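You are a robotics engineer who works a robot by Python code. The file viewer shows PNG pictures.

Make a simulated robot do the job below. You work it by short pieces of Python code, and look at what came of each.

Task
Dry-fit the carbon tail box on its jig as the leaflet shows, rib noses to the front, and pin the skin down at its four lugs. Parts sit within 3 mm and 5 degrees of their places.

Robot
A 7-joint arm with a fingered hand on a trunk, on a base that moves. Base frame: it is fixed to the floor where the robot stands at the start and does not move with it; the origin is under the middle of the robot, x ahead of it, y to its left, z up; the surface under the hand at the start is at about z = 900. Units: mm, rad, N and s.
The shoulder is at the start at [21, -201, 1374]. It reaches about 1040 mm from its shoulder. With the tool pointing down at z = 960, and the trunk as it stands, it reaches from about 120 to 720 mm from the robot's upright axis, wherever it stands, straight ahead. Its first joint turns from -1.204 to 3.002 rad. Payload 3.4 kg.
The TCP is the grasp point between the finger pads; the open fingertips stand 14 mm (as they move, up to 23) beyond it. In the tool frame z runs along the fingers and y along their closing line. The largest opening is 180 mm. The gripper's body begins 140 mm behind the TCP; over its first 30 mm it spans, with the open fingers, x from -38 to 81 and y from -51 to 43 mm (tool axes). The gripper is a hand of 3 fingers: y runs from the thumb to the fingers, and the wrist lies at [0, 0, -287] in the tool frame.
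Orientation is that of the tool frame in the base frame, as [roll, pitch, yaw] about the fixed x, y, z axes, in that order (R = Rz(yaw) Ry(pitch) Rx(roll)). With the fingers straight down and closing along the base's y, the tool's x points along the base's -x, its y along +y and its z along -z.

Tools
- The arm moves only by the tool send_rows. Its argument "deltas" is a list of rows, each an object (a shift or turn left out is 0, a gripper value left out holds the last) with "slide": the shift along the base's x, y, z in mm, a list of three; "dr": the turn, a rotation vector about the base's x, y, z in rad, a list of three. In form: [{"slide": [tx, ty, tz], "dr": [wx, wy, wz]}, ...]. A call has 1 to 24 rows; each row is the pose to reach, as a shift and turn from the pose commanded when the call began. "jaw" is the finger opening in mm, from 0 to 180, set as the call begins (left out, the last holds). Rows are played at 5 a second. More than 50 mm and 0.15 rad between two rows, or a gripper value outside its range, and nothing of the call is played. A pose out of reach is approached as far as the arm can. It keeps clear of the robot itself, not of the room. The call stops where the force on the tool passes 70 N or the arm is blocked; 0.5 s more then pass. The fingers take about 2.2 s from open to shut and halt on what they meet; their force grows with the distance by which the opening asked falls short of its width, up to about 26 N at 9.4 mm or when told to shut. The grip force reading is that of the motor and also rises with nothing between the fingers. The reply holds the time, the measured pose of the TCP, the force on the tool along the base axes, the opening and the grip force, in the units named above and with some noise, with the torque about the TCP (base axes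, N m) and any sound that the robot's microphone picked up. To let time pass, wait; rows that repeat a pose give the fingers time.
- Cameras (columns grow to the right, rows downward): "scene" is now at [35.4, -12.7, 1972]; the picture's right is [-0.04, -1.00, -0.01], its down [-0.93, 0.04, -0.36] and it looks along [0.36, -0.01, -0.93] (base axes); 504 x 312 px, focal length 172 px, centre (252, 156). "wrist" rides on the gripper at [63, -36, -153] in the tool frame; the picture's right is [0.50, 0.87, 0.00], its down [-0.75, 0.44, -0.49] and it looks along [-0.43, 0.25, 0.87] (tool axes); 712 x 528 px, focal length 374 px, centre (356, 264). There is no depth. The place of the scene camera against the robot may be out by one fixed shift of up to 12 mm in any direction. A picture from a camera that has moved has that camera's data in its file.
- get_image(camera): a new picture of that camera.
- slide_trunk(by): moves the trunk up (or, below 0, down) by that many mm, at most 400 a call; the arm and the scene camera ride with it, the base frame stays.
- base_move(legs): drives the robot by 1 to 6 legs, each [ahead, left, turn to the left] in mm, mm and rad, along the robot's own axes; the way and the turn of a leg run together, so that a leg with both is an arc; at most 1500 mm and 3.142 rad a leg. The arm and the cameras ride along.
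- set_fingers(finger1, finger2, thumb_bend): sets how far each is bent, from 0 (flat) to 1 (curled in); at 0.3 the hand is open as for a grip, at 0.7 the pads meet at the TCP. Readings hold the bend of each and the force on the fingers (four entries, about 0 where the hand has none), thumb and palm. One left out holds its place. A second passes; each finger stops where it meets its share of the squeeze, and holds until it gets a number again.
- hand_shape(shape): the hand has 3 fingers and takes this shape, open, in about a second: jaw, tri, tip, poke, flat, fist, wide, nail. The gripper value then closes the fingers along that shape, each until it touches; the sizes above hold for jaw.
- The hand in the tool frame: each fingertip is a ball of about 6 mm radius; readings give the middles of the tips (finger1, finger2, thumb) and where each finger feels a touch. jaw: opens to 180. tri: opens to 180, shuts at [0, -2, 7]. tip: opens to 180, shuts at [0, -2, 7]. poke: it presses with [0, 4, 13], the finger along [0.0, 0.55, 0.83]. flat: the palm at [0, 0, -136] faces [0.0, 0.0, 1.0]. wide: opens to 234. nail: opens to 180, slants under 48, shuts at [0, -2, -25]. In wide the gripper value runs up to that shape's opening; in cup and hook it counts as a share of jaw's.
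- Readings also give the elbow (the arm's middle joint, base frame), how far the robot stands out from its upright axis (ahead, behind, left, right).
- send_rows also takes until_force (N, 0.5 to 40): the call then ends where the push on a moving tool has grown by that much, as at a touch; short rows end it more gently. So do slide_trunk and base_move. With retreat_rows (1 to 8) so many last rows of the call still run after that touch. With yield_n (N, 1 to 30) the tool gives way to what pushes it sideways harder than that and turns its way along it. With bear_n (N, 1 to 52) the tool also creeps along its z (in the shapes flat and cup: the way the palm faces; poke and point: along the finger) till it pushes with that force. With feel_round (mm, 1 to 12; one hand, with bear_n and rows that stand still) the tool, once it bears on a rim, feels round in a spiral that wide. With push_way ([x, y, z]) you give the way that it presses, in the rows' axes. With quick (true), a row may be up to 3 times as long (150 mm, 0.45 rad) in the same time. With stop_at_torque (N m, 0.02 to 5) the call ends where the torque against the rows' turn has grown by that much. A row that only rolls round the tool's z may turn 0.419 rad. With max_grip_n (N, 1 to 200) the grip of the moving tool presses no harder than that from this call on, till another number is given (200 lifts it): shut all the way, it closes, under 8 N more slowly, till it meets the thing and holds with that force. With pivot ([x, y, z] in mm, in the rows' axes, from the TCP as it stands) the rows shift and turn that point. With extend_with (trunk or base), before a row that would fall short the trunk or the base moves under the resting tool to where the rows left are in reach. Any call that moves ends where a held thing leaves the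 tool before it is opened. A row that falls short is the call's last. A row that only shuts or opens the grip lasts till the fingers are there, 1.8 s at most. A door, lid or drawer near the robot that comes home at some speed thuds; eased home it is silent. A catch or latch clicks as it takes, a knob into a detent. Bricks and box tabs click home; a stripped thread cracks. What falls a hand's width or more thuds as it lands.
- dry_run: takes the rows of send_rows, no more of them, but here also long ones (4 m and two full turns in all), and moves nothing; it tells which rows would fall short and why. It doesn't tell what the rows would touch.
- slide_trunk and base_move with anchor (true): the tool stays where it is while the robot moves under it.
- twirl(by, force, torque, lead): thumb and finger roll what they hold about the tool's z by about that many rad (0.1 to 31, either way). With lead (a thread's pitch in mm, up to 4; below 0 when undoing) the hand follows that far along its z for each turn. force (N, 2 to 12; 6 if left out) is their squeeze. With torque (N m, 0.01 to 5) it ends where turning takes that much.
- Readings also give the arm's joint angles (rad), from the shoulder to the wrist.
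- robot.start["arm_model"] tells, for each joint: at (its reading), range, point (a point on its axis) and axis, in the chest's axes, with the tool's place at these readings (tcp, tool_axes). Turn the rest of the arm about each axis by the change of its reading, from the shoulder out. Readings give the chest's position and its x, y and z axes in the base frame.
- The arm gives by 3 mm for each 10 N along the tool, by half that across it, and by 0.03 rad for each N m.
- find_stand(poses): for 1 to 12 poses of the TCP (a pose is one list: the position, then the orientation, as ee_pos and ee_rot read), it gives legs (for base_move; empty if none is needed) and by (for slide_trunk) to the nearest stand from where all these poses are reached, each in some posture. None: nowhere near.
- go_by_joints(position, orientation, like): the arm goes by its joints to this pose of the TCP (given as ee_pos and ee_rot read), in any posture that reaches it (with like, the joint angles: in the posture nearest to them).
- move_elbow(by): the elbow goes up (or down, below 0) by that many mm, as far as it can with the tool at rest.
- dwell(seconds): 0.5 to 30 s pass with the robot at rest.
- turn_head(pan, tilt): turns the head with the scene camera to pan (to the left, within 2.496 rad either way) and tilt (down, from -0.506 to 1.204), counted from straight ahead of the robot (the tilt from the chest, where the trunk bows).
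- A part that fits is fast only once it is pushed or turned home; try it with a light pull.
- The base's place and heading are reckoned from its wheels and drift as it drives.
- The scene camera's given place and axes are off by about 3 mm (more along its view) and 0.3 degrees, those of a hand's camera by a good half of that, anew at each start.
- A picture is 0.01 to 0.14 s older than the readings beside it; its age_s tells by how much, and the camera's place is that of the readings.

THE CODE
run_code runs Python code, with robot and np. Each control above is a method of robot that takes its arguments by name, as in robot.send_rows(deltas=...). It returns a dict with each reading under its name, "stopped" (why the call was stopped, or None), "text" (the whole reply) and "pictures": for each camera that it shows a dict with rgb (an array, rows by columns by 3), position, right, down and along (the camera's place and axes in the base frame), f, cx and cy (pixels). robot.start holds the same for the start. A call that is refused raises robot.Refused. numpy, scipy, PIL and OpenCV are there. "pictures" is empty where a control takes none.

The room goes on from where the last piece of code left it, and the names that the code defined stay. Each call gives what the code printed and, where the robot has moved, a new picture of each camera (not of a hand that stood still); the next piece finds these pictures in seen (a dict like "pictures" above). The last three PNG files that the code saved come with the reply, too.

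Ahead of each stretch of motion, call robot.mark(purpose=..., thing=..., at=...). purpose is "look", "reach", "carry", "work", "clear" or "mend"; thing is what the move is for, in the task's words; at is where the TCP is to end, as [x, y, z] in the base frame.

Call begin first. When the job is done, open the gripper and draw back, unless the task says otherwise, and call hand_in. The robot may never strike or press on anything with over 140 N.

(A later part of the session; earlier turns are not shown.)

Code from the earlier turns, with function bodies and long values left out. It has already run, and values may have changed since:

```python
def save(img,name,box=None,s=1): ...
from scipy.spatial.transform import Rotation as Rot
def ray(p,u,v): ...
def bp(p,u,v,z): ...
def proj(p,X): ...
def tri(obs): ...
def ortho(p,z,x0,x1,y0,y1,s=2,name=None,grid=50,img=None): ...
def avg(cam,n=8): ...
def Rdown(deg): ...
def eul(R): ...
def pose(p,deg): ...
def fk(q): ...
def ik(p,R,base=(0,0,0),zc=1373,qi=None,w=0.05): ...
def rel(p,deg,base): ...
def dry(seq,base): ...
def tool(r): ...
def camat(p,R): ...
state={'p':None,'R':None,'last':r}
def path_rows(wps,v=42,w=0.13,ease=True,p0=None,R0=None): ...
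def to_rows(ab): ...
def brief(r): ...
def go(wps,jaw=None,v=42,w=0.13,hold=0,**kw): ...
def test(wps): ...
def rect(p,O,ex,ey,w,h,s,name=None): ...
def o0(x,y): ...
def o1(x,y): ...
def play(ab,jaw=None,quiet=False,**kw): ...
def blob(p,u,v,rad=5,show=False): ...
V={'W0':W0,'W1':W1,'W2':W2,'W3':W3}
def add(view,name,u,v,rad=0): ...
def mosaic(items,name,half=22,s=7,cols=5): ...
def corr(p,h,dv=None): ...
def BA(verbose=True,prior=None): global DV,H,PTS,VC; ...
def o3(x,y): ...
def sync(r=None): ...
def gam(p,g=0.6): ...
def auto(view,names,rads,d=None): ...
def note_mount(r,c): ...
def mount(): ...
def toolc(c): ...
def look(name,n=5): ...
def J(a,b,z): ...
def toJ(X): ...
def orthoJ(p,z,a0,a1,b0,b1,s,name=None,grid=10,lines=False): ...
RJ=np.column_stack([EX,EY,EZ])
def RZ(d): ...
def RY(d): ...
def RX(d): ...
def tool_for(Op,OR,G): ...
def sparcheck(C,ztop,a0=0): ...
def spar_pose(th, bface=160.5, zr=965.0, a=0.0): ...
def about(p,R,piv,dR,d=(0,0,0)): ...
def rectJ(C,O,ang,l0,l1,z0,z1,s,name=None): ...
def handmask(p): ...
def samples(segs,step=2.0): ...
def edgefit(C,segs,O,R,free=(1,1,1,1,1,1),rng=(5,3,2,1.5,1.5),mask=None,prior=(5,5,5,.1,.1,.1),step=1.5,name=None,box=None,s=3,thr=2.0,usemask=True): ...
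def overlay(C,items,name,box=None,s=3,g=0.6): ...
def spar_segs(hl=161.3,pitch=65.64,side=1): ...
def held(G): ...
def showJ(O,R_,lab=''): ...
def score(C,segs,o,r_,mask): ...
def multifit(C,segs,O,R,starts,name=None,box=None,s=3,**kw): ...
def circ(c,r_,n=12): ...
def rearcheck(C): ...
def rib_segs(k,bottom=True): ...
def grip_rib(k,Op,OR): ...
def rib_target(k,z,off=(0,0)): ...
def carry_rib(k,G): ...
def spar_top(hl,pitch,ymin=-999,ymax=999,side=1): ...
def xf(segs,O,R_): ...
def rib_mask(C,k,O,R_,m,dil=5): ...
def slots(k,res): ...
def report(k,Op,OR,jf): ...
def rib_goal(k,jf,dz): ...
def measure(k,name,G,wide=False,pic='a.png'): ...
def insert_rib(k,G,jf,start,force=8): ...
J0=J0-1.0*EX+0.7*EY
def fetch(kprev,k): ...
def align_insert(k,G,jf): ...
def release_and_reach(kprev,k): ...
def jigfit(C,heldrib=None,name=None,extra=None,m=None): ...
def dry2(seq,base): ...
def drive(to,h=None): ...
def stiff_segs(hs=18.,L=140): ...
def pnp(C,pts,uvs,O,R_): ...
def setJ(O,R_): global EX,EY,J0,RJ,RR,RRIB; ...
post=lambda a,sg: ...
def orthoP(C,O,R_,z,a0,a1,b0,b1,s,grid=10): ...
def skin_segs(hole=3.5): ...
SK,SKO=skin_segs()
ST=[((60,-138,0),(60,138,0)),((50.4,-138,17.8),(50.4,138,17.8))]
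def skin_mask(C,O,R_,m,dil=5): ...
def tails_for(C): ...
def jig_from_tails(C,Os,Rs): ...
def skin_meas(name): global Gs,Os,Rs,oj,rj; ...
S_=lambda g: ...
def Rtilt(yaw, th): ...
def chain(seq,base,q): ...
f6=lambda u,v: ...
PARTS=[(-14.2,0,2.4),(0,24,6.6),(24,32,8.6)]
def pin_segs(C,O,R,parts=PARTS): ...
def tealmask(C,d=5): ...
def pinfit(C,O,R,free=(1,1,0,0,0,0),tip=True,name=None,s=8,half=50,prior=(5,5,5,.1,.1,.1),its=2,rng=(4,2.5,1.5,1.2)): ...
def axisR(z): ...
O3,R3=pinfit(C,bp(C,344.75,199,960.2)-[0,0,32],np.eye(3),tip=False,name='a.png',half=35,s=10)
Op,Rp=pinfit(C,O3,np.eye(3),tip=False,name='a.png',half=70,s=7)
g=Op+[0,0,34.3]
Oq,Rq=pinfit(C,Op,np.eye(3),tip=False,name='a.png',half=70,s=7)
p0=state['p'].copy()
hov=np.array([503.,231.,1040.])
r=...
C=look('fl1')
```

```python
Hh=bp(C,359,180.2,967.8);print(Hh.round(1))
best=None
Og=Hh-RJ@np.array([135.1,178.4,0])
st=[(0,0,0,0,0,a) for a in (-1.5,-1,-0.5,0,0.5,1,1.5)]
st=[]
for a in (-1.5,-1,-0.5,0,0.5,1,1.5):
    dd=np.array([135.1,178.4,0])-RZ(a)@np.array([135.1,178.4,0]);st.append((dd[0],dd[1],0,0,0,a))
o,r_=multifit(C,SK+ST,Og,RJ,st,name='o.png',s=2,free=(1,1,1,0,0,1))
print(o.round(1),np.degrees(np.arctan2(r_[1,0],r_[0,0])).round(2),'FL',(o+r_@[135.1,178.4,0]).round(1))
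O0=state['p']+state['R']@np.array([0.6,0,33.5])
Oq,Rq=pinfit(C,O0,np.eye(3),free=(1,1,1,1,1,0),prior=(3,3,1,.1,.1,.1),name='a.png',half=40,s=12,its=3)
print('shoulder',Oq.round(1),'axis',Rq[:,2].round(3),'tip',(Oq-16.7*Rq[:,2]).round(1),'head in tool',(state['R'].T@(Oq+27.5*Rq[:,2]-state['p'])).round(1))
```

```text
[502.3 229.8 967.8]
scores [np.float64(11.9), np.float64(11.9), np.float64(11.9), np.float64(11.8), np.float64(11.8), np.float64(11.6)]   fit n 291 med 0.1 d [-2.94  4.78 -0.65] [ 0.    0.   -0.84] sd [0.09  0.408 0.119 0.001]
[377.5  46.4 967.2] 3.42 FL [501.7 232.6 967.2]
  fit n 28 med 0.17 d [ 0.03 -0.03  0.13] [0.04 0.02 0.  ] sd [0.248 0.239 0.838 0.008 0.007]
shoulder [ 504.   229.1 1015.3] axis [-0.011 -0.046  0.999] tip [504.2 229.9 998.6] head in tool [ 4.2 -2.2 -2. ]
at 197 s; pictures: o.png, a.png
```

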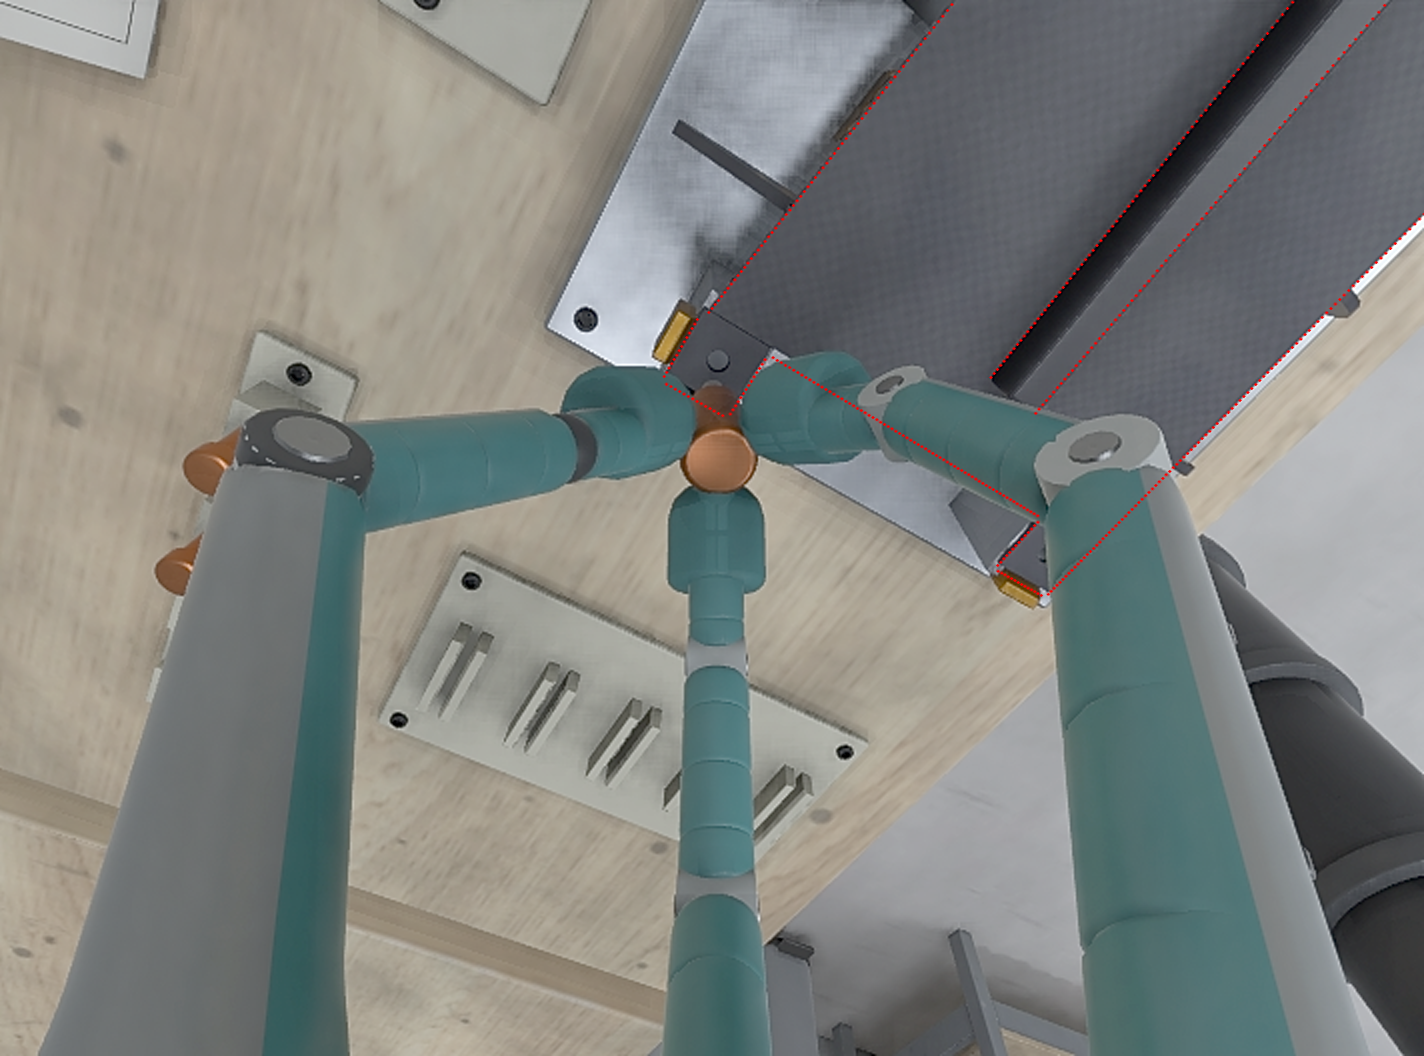

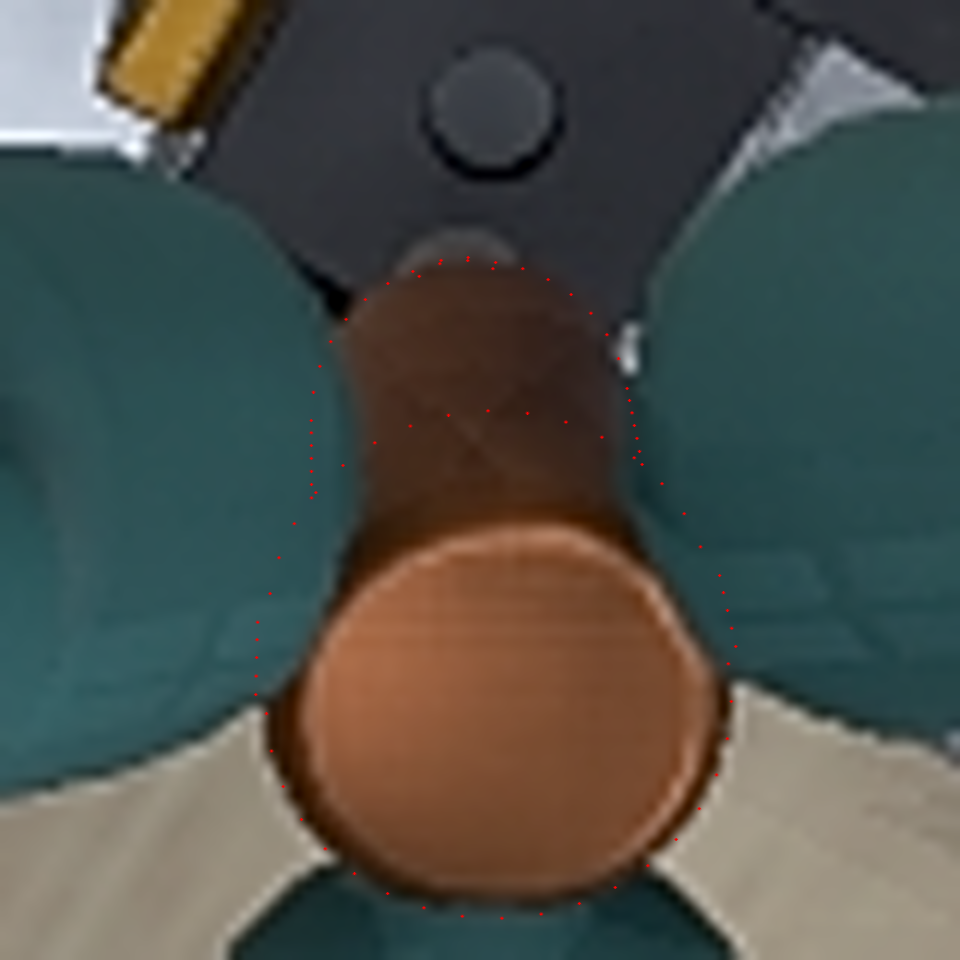

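```python
def heldpin(C,zs=33.5,name='a.png',d0=(0.6,0)):
    O=state['p']+state['R']@np.array([d0[0],d0[1],zs]);R=axisR(-state['R'][:,2])
    Oq,Rq=pinfit(C,O,R,free=(1,1,0,1,1,0),prior=(3,3,1,.1,.1,.1),name=name,half=40,s=12,its=3,rng=(3,2,1.5))
    tip=Oq-16.7*Rq[:,2]
    print('shoulder',Oq.round(1),'axis',Rq[:,2].round(3),'tip',tip.round(1),'head in tool',(state['R'].T@(Oq+27.5*Rq[:,2]-state['p'])).round(1),'tip in tool',(state['R'].T@(tip-state['p'])).round(1))
    return Oq,Rq,tip
Oq,Rq,tip=heldpin(C)
print('tip px',proj(C,Oq-14.2*Rq[:,2]),'bp',bp(C,356,194.5,Oq[2]-14.2).round(1),'head',bp(C,359.4,230.2,Oq[2]+32).round(1))
save(gam(C,0.5)['rgb'],'b.png',(339,168,379,208),22)
```

```text
fit n 33 med 0.26 d [0.   0.01 0.  ] [-0.01 -0.01  0.  ] sd [0.136 0.144 0.008 0.006]
shoulder [ 502.7  231.2 1007.2] axis [-0.057  0.018  0.998] tip [503.7 230.9 990.6] head in tool [0.2 0.2 6. ] tip in tool [ 1.3 -2.1 50.2]
tip px [356.11201387 194.24157528] bp [503.5 231.1 993. ] head [ 501.6  230.7 1039.2]
at 197 s; pictures: a.png, b.png
```

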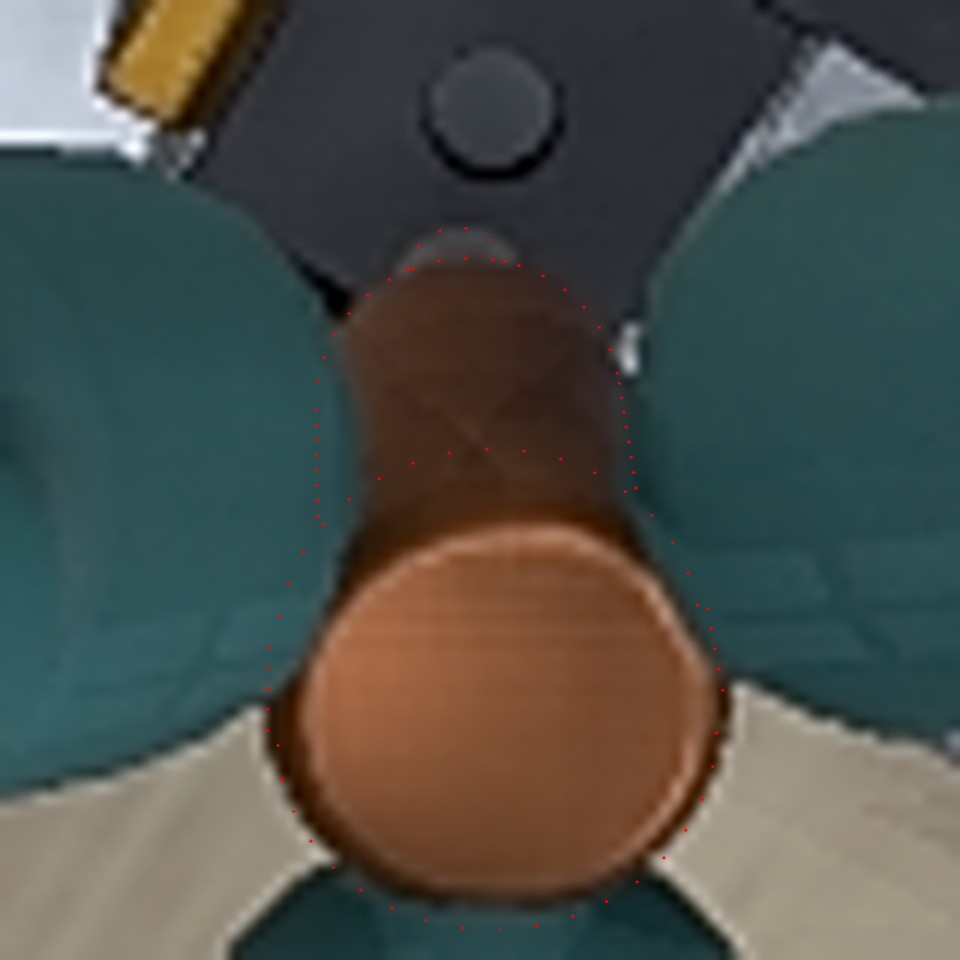

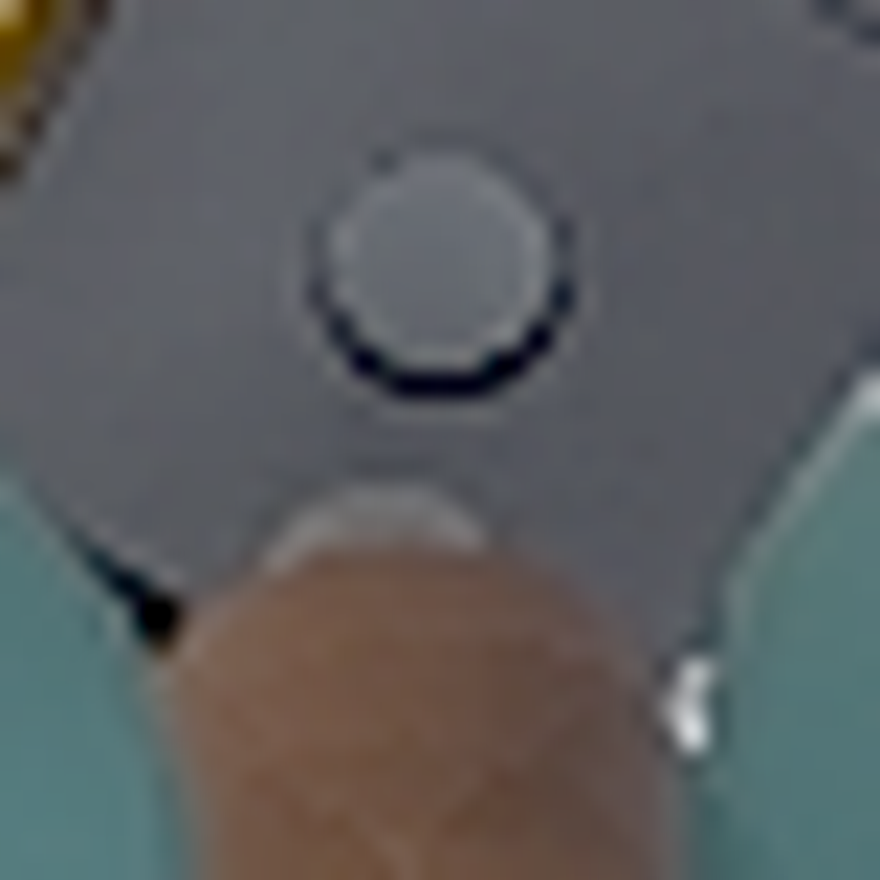

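```python
setJ(np.array([502.2,229.9,0])-r_@np.array([135.1,178.4,0]),r_);print(J0)
def aim(tipW,axisW,target):
    """tool pose that puts the held pin upright with its tip at target"""
    p,R=state['p'],state['R'];ax=np.array(axisW)/np.linalg.norm(axisW)
    c=np.cross(ax,[0,0,1.]);n=np.linalg.norm(c);dR=Rot.from_rotvec(c/max(n,1e-9)*np.arctan2(n,ax[2])).as_matrix()
    return np.array(target)+dR@(p-np.array(tipW)),dR@R
tipW=np.array([503.6,231.1,990.6]);ax=np.array([-1.9,-0.4,46.2])
Gt=state['R'].T@(tipW-state['p']);Ga=state['R'].T@ax/np.linalg.norm(ax)
hole=np.array([502.2,229.9,967.5])
p1,R1=aim(tipW,ax,hole+[0,0,5])
r=go([(p1+[0,0,8],R1),(p1,R1)],v=9,hold=1)
C=look('fl2')
save(gam(C,0.5)['rgb'],'b.png',(329,165,389,225),16)
print('tip pred',(state['p']+state['R']@Gt).round(1),proj(C,state['p']+state['R']@(Gt+2.5*Ga)),'hole px',proj(C,hole))
```

```text
[377.98979152  43.7538367    0.        ]
t 198.0 p [ 504.3  230.9 1023.2] yaw 274.0 z [-0.033 -0.005 -0.999] F [-0.4, -0.3, -0.9] M [0.0, 0.01, -0.01] open 16.0 gf 14.3 stop None
   q [1.112, 1.23, -1.19, 1.894, -1.707, 1.587, 1.098] tips [[11.2, 6.4, 6.2], [-10.4, 5.3, 5.8], [0.6, -11.1, 6.3]] ff [13.5, 12.8, 0.0, 0.0, 11.3, 0.0] base [-24.3, 290.5, 0.531]
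    ['touch: [[8.6, 5.8, 6.9], [-6.6, 4.9, 7.4], [0.5, -7.7, 6.2]]', "joints allow a turn about the tool's z of: [1.92, -4.014]"]
fl2 tool [ 503.6  231.2 1023.4] yaw 274.05 [-0.0328 -0.0063 -0.9994]
tip pred [504.2 229.9 973.3] [355.9722436  194.44257639] hole px [358.37572854 191.20452965]
at 198 s; pictures: scene, wrist, b.png
```

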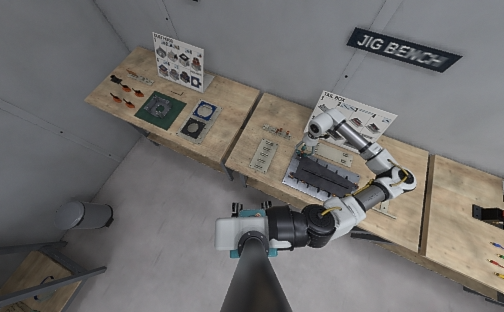

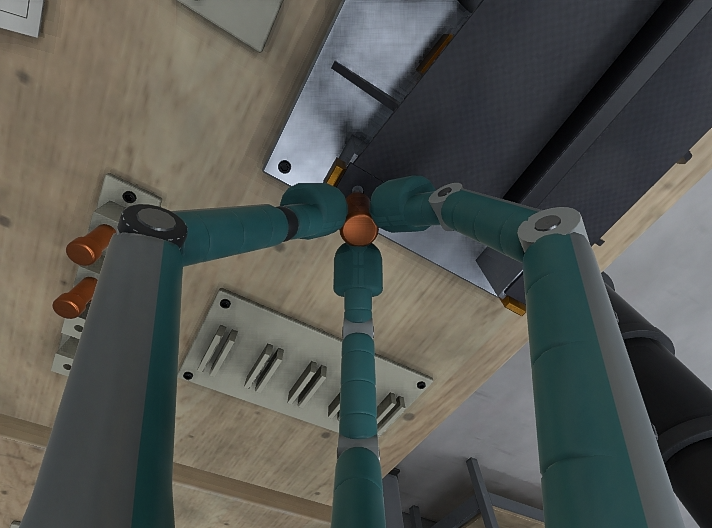

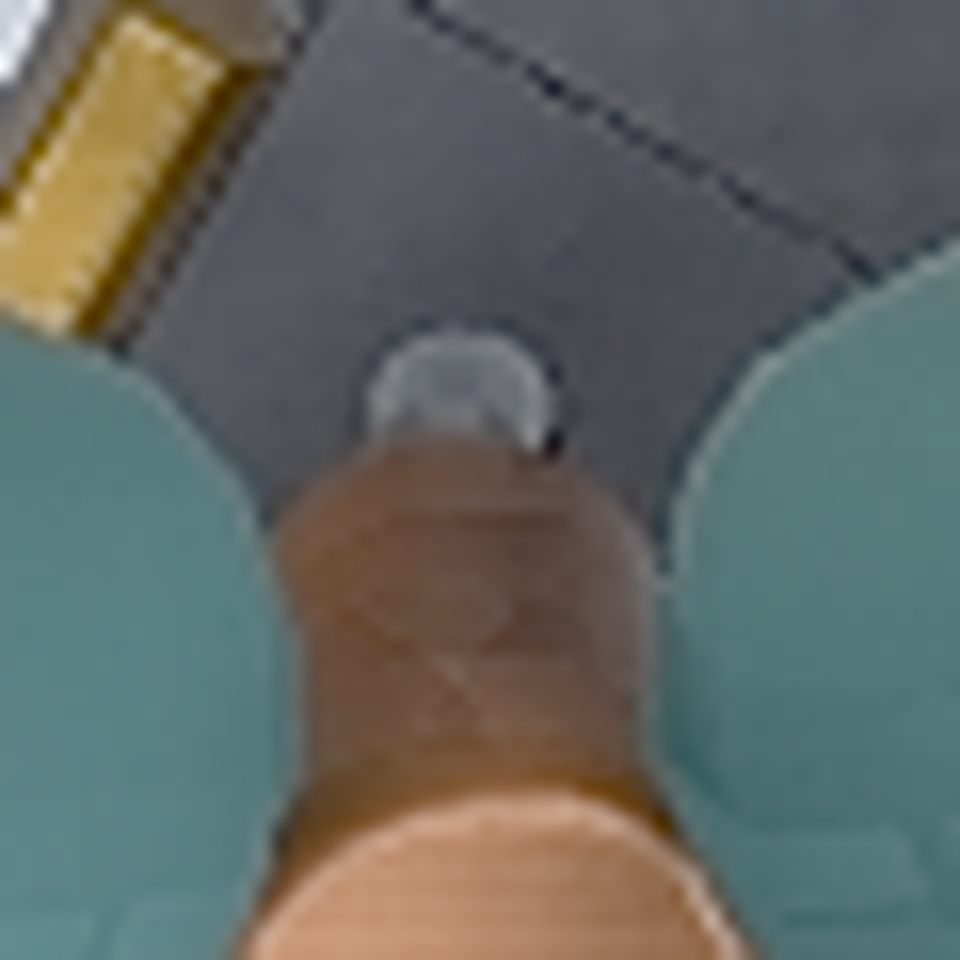

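```python
hole=bp(C,357.9,191.5,967.5);print(hole.round(1))
tipW=state['p']+state['R']@Gt;ax=state['R']@Ga
p1,R1=aim(tipW,ax,hole+[0,0,3.5]);z_seat=p1[2]-3.5-16.7;print('seat z',z_seat)
rows=[(p1,R1),(p1-[0,0,2],R1)]+[(p1-[0,0,z],R1) for z in (5,8,12,16,19,22)]
r=play(rows,until_force=4)
C=look('fl3')
save(gam(C,0.5)['rgb'],'b.png',(309,145,409,265),8)
```

```text
[502.3 230.2 967.5]
seat z 1000.962685528559
t 199.7 p [ 503.5  230.2 1010.8] yaw 274.06 z [-0.043 -0.011 -0.999] F [0.2, 0.3, -3.0] M [-0.01, 0.0, -0.02] open 16.0 gf 14.8 stop stopped in row 6: the force on the tool changed by as much as was asked; the commanded pose now lies on the row's line, as far along as the tool got
   q [1.094, 1.223, -1.196, 1.883, -1.716, 1.573, 1.094] tips [[10.6, 5.9, 5.6], [-10.4, 5.3, 5.8], [0.0, -11.9, 6.5]] ff [13.8, 12.4, 0.0, 0.1, 11.4, 0.0] base [-24.4, 290.5, 0.531]
    ['touch: [[8.7, 5.5, 6.3], [-6.8, 4.6, 7.2], [0.1, -8.0, 6.4]]', "joints allow a turn about the tool's z of: [1.92, -4.014]", "stopped in row 6: the force on the tool changed by as much as was asked; the commanded pose now lies on the row's line, as far along as the tool got"]
fl3 tool [ 503.3  231.5 1011.5] yaw 274.07 [-0.0425 -0.0101 -0.999 ]
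at 200 s; pictures: scene, wrist, b.png
```

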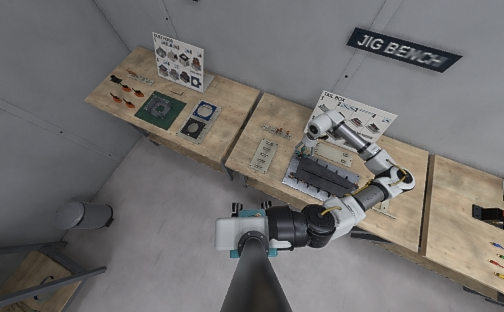

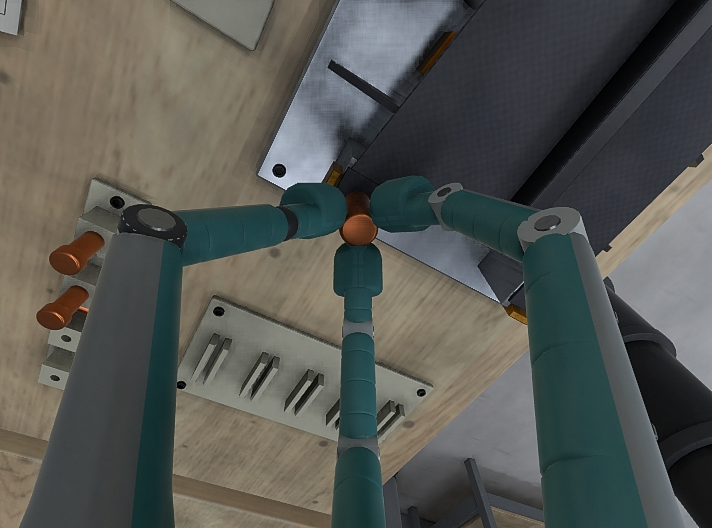

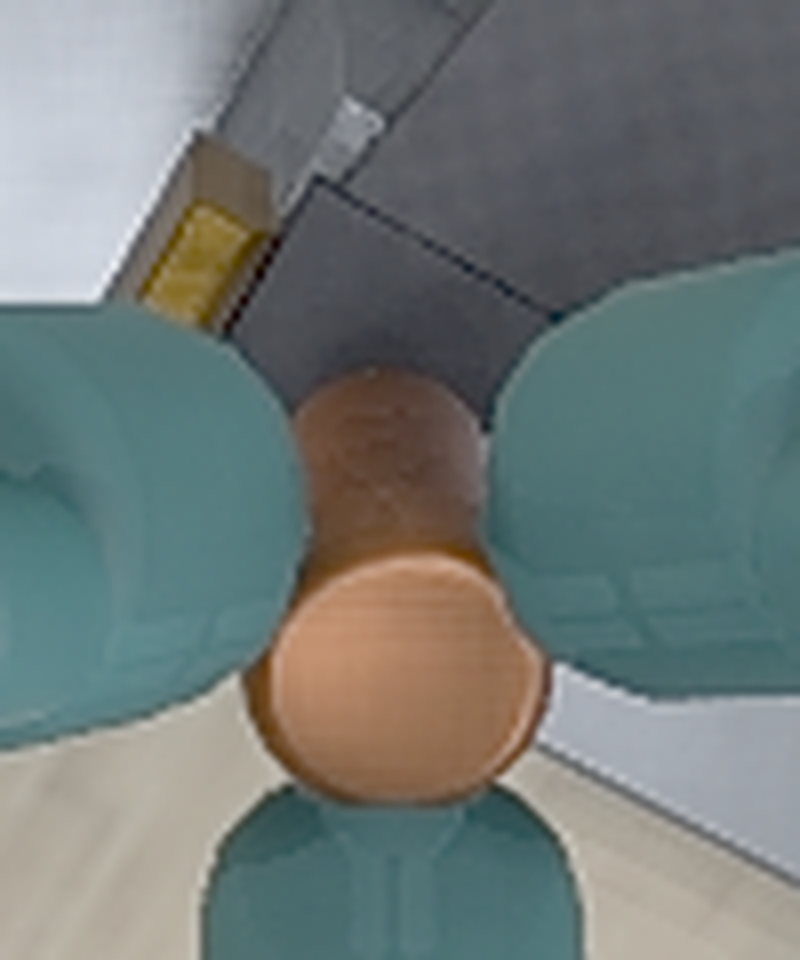

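```python
p0,R0=state['p'].copy(),state['R'].copy()
robot.mark(purpose='work',thing='pin',at=[float(p0[0]),float(p0[1]),1001.])
r=play([(p0-[0,0,z],R0) for z in (3,6,9,12,14,16)],until_force=18)
print(r['text'][-300:])
C=look('fl4')
save(gam(C,0.5)['rgb'],'b.png',(309,145,409,265),8)
```

```text
t 201.5 p [ 501.9  231.4 1003.3] yaw 274.06 z [-0.04  -0.009 -0.999] F [0.6, -1.0, 9.3] M [-0.04, -0.01, 0.0] open 16.2 gf 14.5 stop None
   q [1.079, 1.218, -1.201, 1.878, -1.73, 1.555, 1.094] tips [[10.5, 7.6, 6.0], [-10.4, 5.3, 5.8], [0.0, -11.9, 6.5]] ff [16.2, 13.4, 0.1, 0.0, 13.2, 0.0] base [-24.4, 290.5, 0.531]
    ['touch: [[7.9, 4.6, 6.0], [-6.9, 4.2, 6.6], [-0.5, -7.5, 6.4]]', "joints allow a turn about the tool's z of: [1.92, -4.014]"]
, -4.014]
trunk travel left (down, up): [-483.0, 59.0]
robot x, y, heading: [-24.4, 290.5, 0.531]
stands out: [522.0, 291.0, 271.0, 636.0]
chest position: [-18.9, 284.9, 1376.2]
chest axes: [[0.8614, 0.5079, -0.0033], [-0.5079, 0.8614, 0.0052], [0.0054, -0.0028, 1.0]]
head pan, tilt: [-0.042, 1.201]
fl4 tool [ 501.3  230.7 1003. ] yaw 274.09 [-0.0379 -0.01   -0.9992]
at 202 s; pictures: scene, wrist, b.png
```

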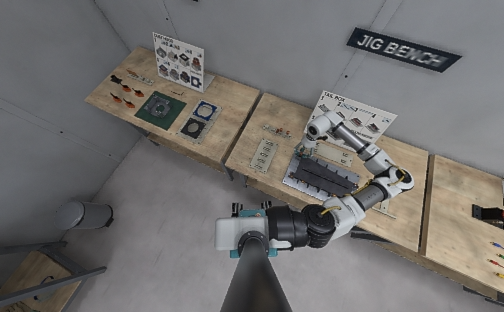

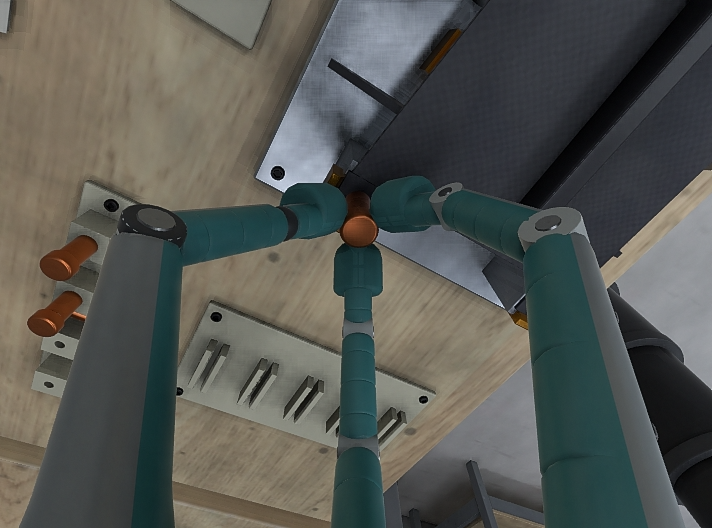

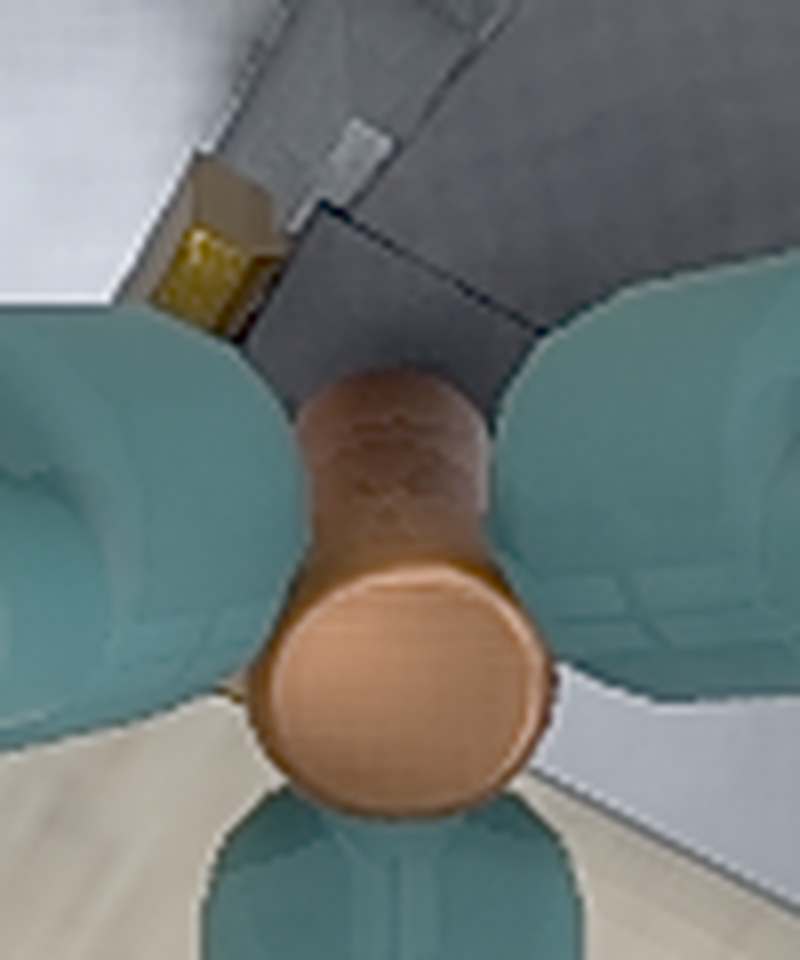

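```python
p0,R0=state['p'].copy(),state['R'].copy()
r=play([(p0-[0,0,z],R0) for z in (2,4,5,5,5)],until_force=16)
C=look('fl5')
save(gam(C,0.5)['rgb'],'b.png',(309,145,409,265),8)
```

```text
t 202.8 p [501.9 231.3 999.6] yaw 274.17 z [-0.039 -0.008 -0.999] F [-1.0, -2.8, 16.4] M [-0.06, -0.01, 0.02] open 17.1 gf 16.5 stop None
   q [1.073, 1.216, -1.203, 1.873, -1.733, 1.548, 1.089] tips [[10.5, 7.6, 6.0], [-9.0, 6.1, 6.0], [-0.1, -11.5, 6.0]] ff [17.8, 15.3, 0.0, 0.1, 14.2, 0.1] base [-24.3, 290.6, 0.531]
    ['mean force: [0.68, -2.62, 15.96]', 'touch: [[9.3, 5.5, 6.7], [-5.5, 5.4, 5.4], [0.2, -8.5, 5.9]]', "joints allow a turn about the tool's z of: [1.92, -4.014]", 'heard: snap']
fl5 tool [502.2 230.9 999.8] yaw 273.99 [-0.0372 -0.0069 -0.9993]
at 203 s; pictures: scene, wrist, b.png
```

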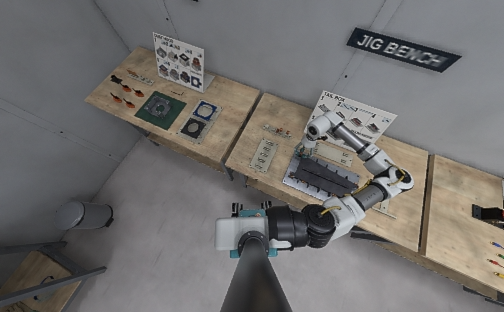

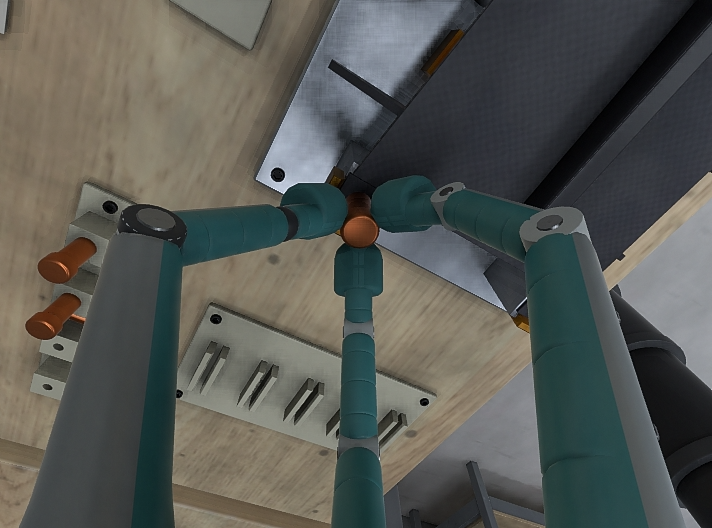

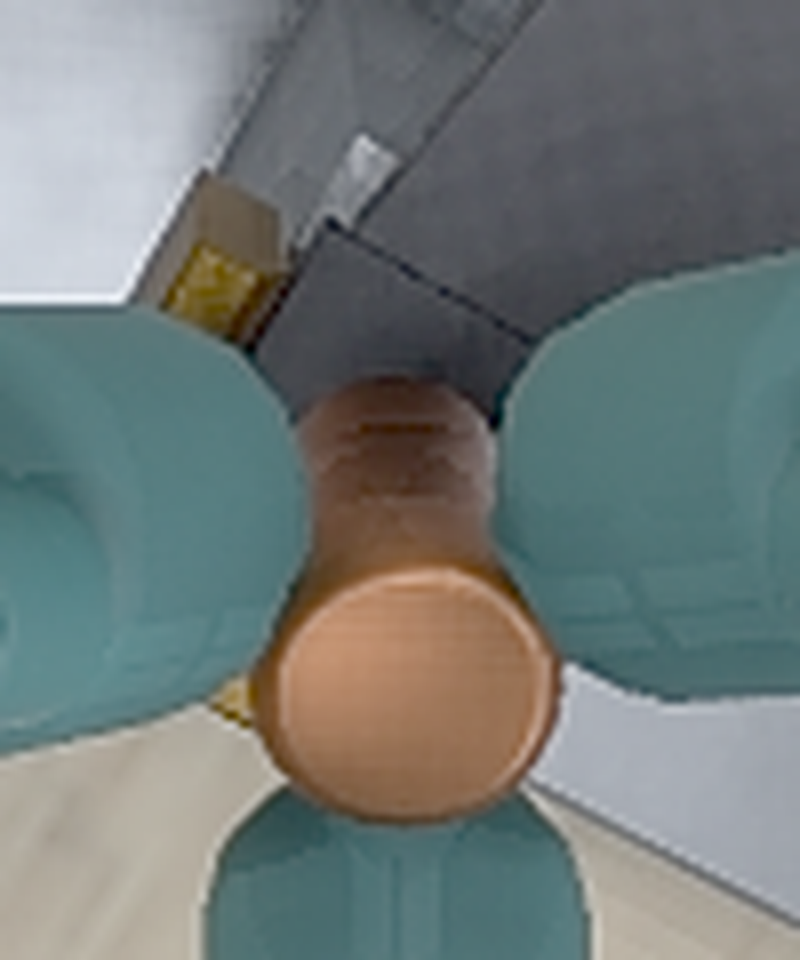

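```python
p0,R0=state['p'].copy(),state['R'].copy()
r=play([(p0+[0,0,z],R0) for z in (4,7.5,10,10)])
C=look('fl6')
save(gam(C,0.5)['rgb'],'b.png',(309,145,409,265),8)
```

```text
t 204.1 p [ 501.7  230.6 1001.3] yaw 274.17 z [-0.042 -0.009 -0.999] F [-1.3, -1.6, 0.0] M [-0.02, -0.03, -0.02] open 16.7 gf 16.5 stop None
   q [1.077, 1.22, -1.199, 1.876, -1.728, 1.553, 1.091] tips [[10.5, 7.6, 6.0], [-9.0, 6.1, 6.0], [-0.1, -11.5, 6.0]] ff [16.7, 15.9, 0.0, 0.1, 14.0, 0.1] base [-24.3, 290.6, 0.531]
    ['touch: [[7.4, 4.2, 5.9], [-6.3, 4.9, 5.6], [0.2, -8.0, 7.3]]', "joints allow a turn about the tool's z of: [1.92, -4.014]"]
fl6 tool [ 502.5  231.3 1001.4] yaw 274.02 [-0.0425 -0.0085 -0.9991]
at 204 s; pictures: scene, wrist, b.png
```

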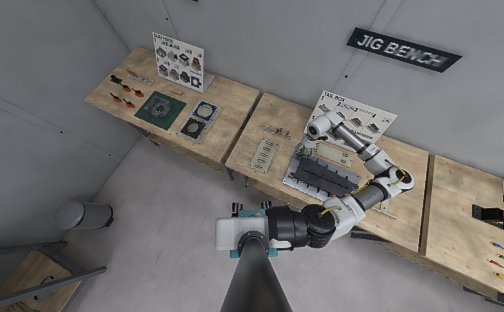

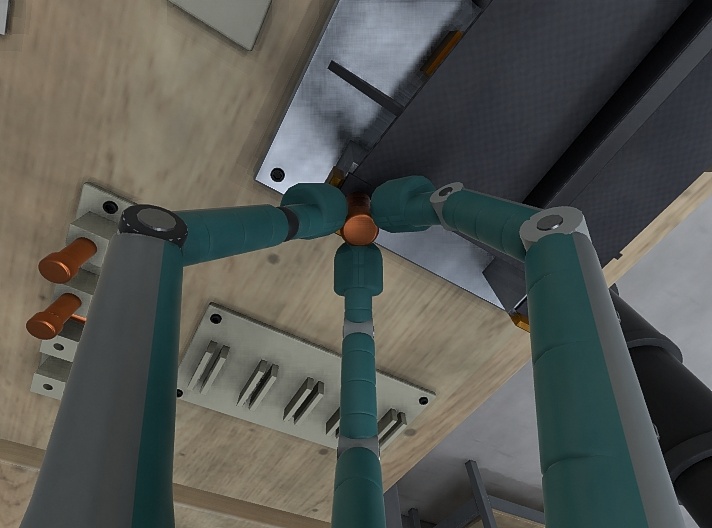

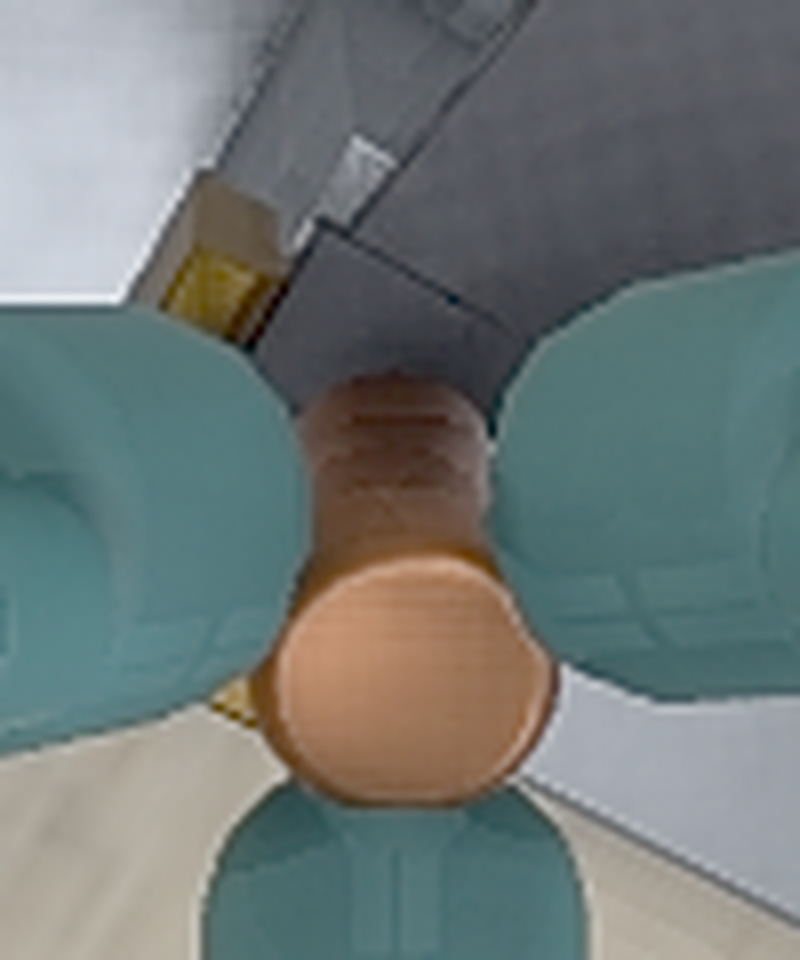

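```python
p0,R0=state['p'].copy(),state['R'].copy()
r=play([(p0+[0,0,z],R0) for z in (2,3,3)])
held_ok=r['contact_force'][2]<-2.5 and r['ee_pos'][2]<1004
print('holds',held_ok)
# next pins from the earlier picture
Cg=corr(V['p3h'],H)
X2=bp(Cg,320+838/6,55/6,960.2);print('pin2',X2.round(1))
P2=O3+ (np.array([619.0,464.3,928.2])-O3)*0
Cf=corr(V['fl3'],H)
print('from fl3',bp(Cf,64,261,960.2).round(1),bp(Cf,50,318,960.2).round(1))
```

```text
t 205.4 p [ 502.2  231.6 1001.3] yaw 274.17 z [-0.042 -0.009 -0.999] F [0.5, -0.1, -5.4] M [0.01, 0.0, -0.01] open 16.1 gf 14.8 stop None
   q [1.077, 1.218, -1.199, 1.88, -1.728, 1.557, 1.094] tips [[10.5, 7.6, 6.0], [-10.2, 6.1, 5.3], [0.2, -11.9, 6.1]] ff [14.2, 12.7, 0.1, 0.0, 11.8, 0.1] base [-24.4, 290.5, 0.531]
    ['touch: [[7.6, 5.5, 5.8], [-6.0, 5.2, 7.0], [0.6, -8.1, 7.3]]', "joints allow a turn about the tool's z of: [1.92, -4.014]"]
holds True
pin2 [622.  412.8 960.2]
from fl3 [625.6 361.7 960.2] [622.7 411.1 960.2]
at 205 s; pictures: scene, wrist
```

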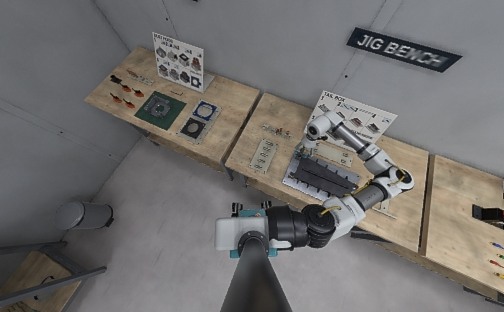

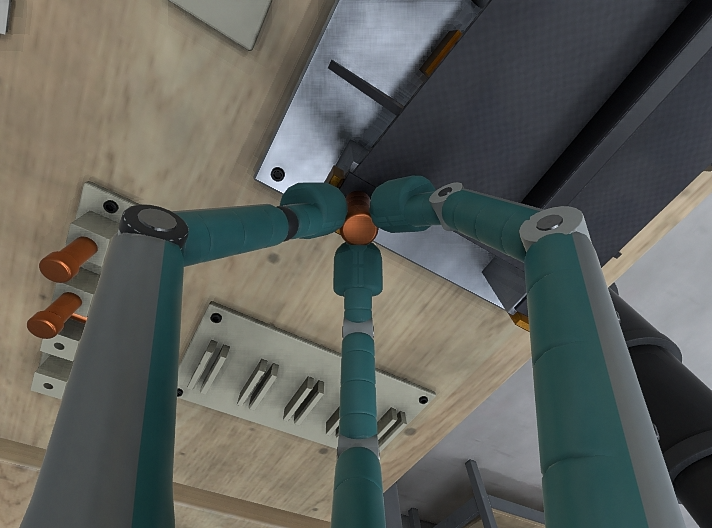

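```python
p0,R0=state['p'].copy(),state['R'].copy()
robot.mark(purpose='clear',thing='pin',at=[float(p0[0]),float(p0[1]),1030.])
r=play([(p0-[0,0,2],R0),(p0-[0,0,2],R0),(p0+[0,0,3],R0),(p0+[0,0,20],R0)],jaw=32)
O2=np.array([622.3,412.3,928.2])
robot.mark(purpose='reach',thing='pin',at=[622.3,412.3,962.5])
r=go([(np.array([525,265,1034.]),Rdown(274)),(O2+[-8,-10,75],Rdown(274)),(O2+[0,0,58],Rdown(274))],v=42)
C=look('p2h')
O2,_=pinfit(C,O2,np.eye(3),tip=False,name='a.png',half=50,s=8,rng=(6,4,2.5,1.5));print(O2.round(1))
```

```text
t 206.8 p [ 501.4  230.1 1024.5] yaw 274.11 z [-0.043 -0.008 -0.999] F [0.5, 0.0, 0.0] M [0.01, 0.0, 0.01] open 31.4 gf 0.0 stop None
   q [1.105, 1.227, -1.176, 1.894, -1.702, 1.599, 1.098] tips [[20.5, 10.8, 6.4], [-18.5, 11.6, 7.2], [-0.3, -23.5, 8.0]] ff [0.0, 0.0, 0.0, 0.0, 0.0, 0.1] base [-24.4, 290.6, 0.531]
    ["joints allow a turn about the tool's z of: [1.92, -4.014]"]
t 209.0 p [620.4 412.5 987. ] yaw 274.11 z [-0.001 -0.003 -1.   ] F [0.6, -0.1, -0.8] M [0.01, 0.0, 0.01] open 31.9 gf 0.1 stop None
   q [1.215, 0.682, -1.208, 1.248, -1.88, 1.606, 0.972] tips [[19.9, 10.8, 7.3], [-20.1, 11.0, 6.9], [-0.3, -23.5, 8.0]] ff [0.0, 0.0, 0.0, 0.0, 0.0, 0.1] base [-24.3, 290.6, 0.531]
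    ["joints allow a turn about the tool's z of: [2.094, -3.84]"]
p2h tool [621.4 413.3 989.2] yaw 274.16 [ 1.0e-04 -4.9e-03 -1.0e+00]
  fit n 69 med 0.34 d [ 0.02 -0.01  0.  ] [0. 0. 0.] sd [0.075 0.081]
[622.7 414.  928.2]
at 209 s; pictures: scene, wrist, a.png
```

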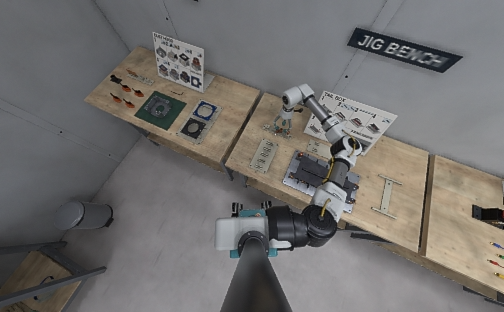

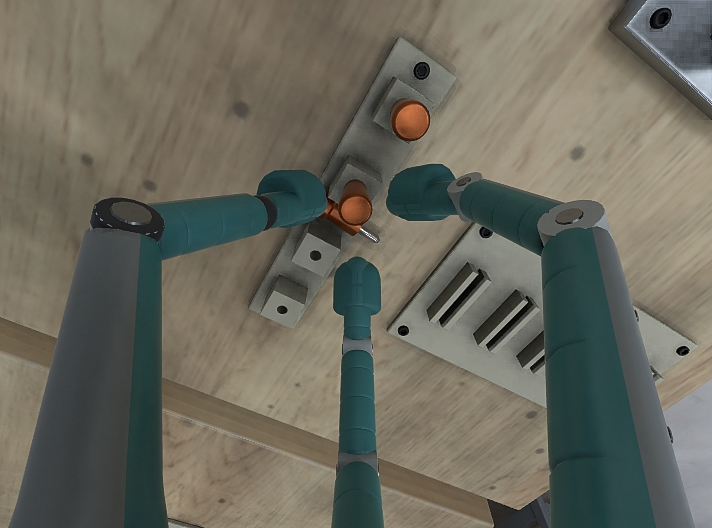

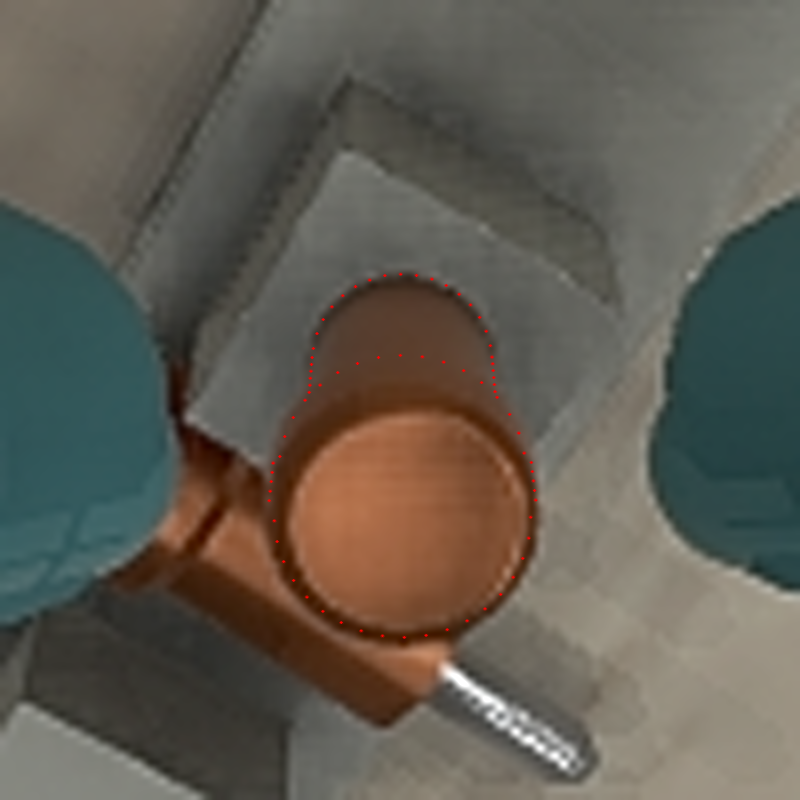

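```python
def take_pin(O,name):
    g=O+[0,0,34.6]
    r=go([(g+[0,0,12],Rdown(274)),(g,Rdown(274))],v=14)
    C=look(name+'g')
    Op,_=pinfit(C,O,np.eye(3),tip=False);e=state['R'].T@(Op+[0,0,27.5]-state['p']);print('in tool',e.round(1))
    if np.hypot(e[0],e[1])>4 or abs(e[2]-7)>4: return None
    g=Op+[0,0,34.6];g=state['p']+0.7*(g-state['p'])
    r=play([(g,Rdown(274))]*4,jaw=10.5)
    return r
r=take_pin(O2,'p2')
C=look('p2c');save(gam(C,0.6)['rgb'],'b.png',(309,145,409,265),6)
```

```text
t 210.2 p [622.5 412.6 959.9] yaw 273.66 z [ 0.008  0.003 -1.   ] F [-1.2, -0.2, -0.4] M [0.0, -0.05, -0.02] open 31.9 gf 0.1 stop None
   q [1.18, 0.677, -1.216, 1.23, -1.899, 1.555, 0.97] tips [[19.9, 10.8, 7.3], [-20.1, 11.0, 6.9], [-0.3, -23.5, 8.0]] ff [0.0, 0.1, 0.1, 0.0, 0.0, 0.0] base [-24.4, 290.5, 0.531]
    ["joints allow a turn about the tool's z of: [2.094, -3.84]"]
p2g tool [621.9 412.  962. ] yaw 273.45 [ 0.0068  0.0021 -1.    ]
  fit n 75 med 0.37 d [-0.03 -0.06  0.  ] [0. 0. 0.] sd [0.073 0.085]
in tool [-0.9  0.4  6.3]
t 211.6 p [622.3 413.1 961.9] yaw 274.11 z [-0.005 -0.001 -1.   ] F [-0.5, 0.1, -0.7] M [0.04, 0.03, 0.01] open 17.0 gf 19.4 stop None
   q [1.183, 0.67, -1.216, 1.218, -1.894, 1.562, 0.956] tips [[9.9, 5.8, 6.3], [-11.1, 7.6, 5.6], [0.5, -11.0, 5.2]] ff [18.2, 19.0, 0.0, 0.0, 18.4, 0.0] base [-24.4, 290.6, 0.531]
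    ['mean force: [-0.11, 0.0, -0.04]', 'touch: [[7.3, 4.0, 6.6], [-9.1, 5.9, 7.6], [-0.1, -7.8, 5.8]]', "joints allow a turn about the tool's z of: [2.094, -3.84]"]
p2c tool [622.2 412.5 961.6] yaw 274.1 [-0.0042 -0.0019 -1.    ]
at 212 s; pictures: scene, wrist, b.png
```

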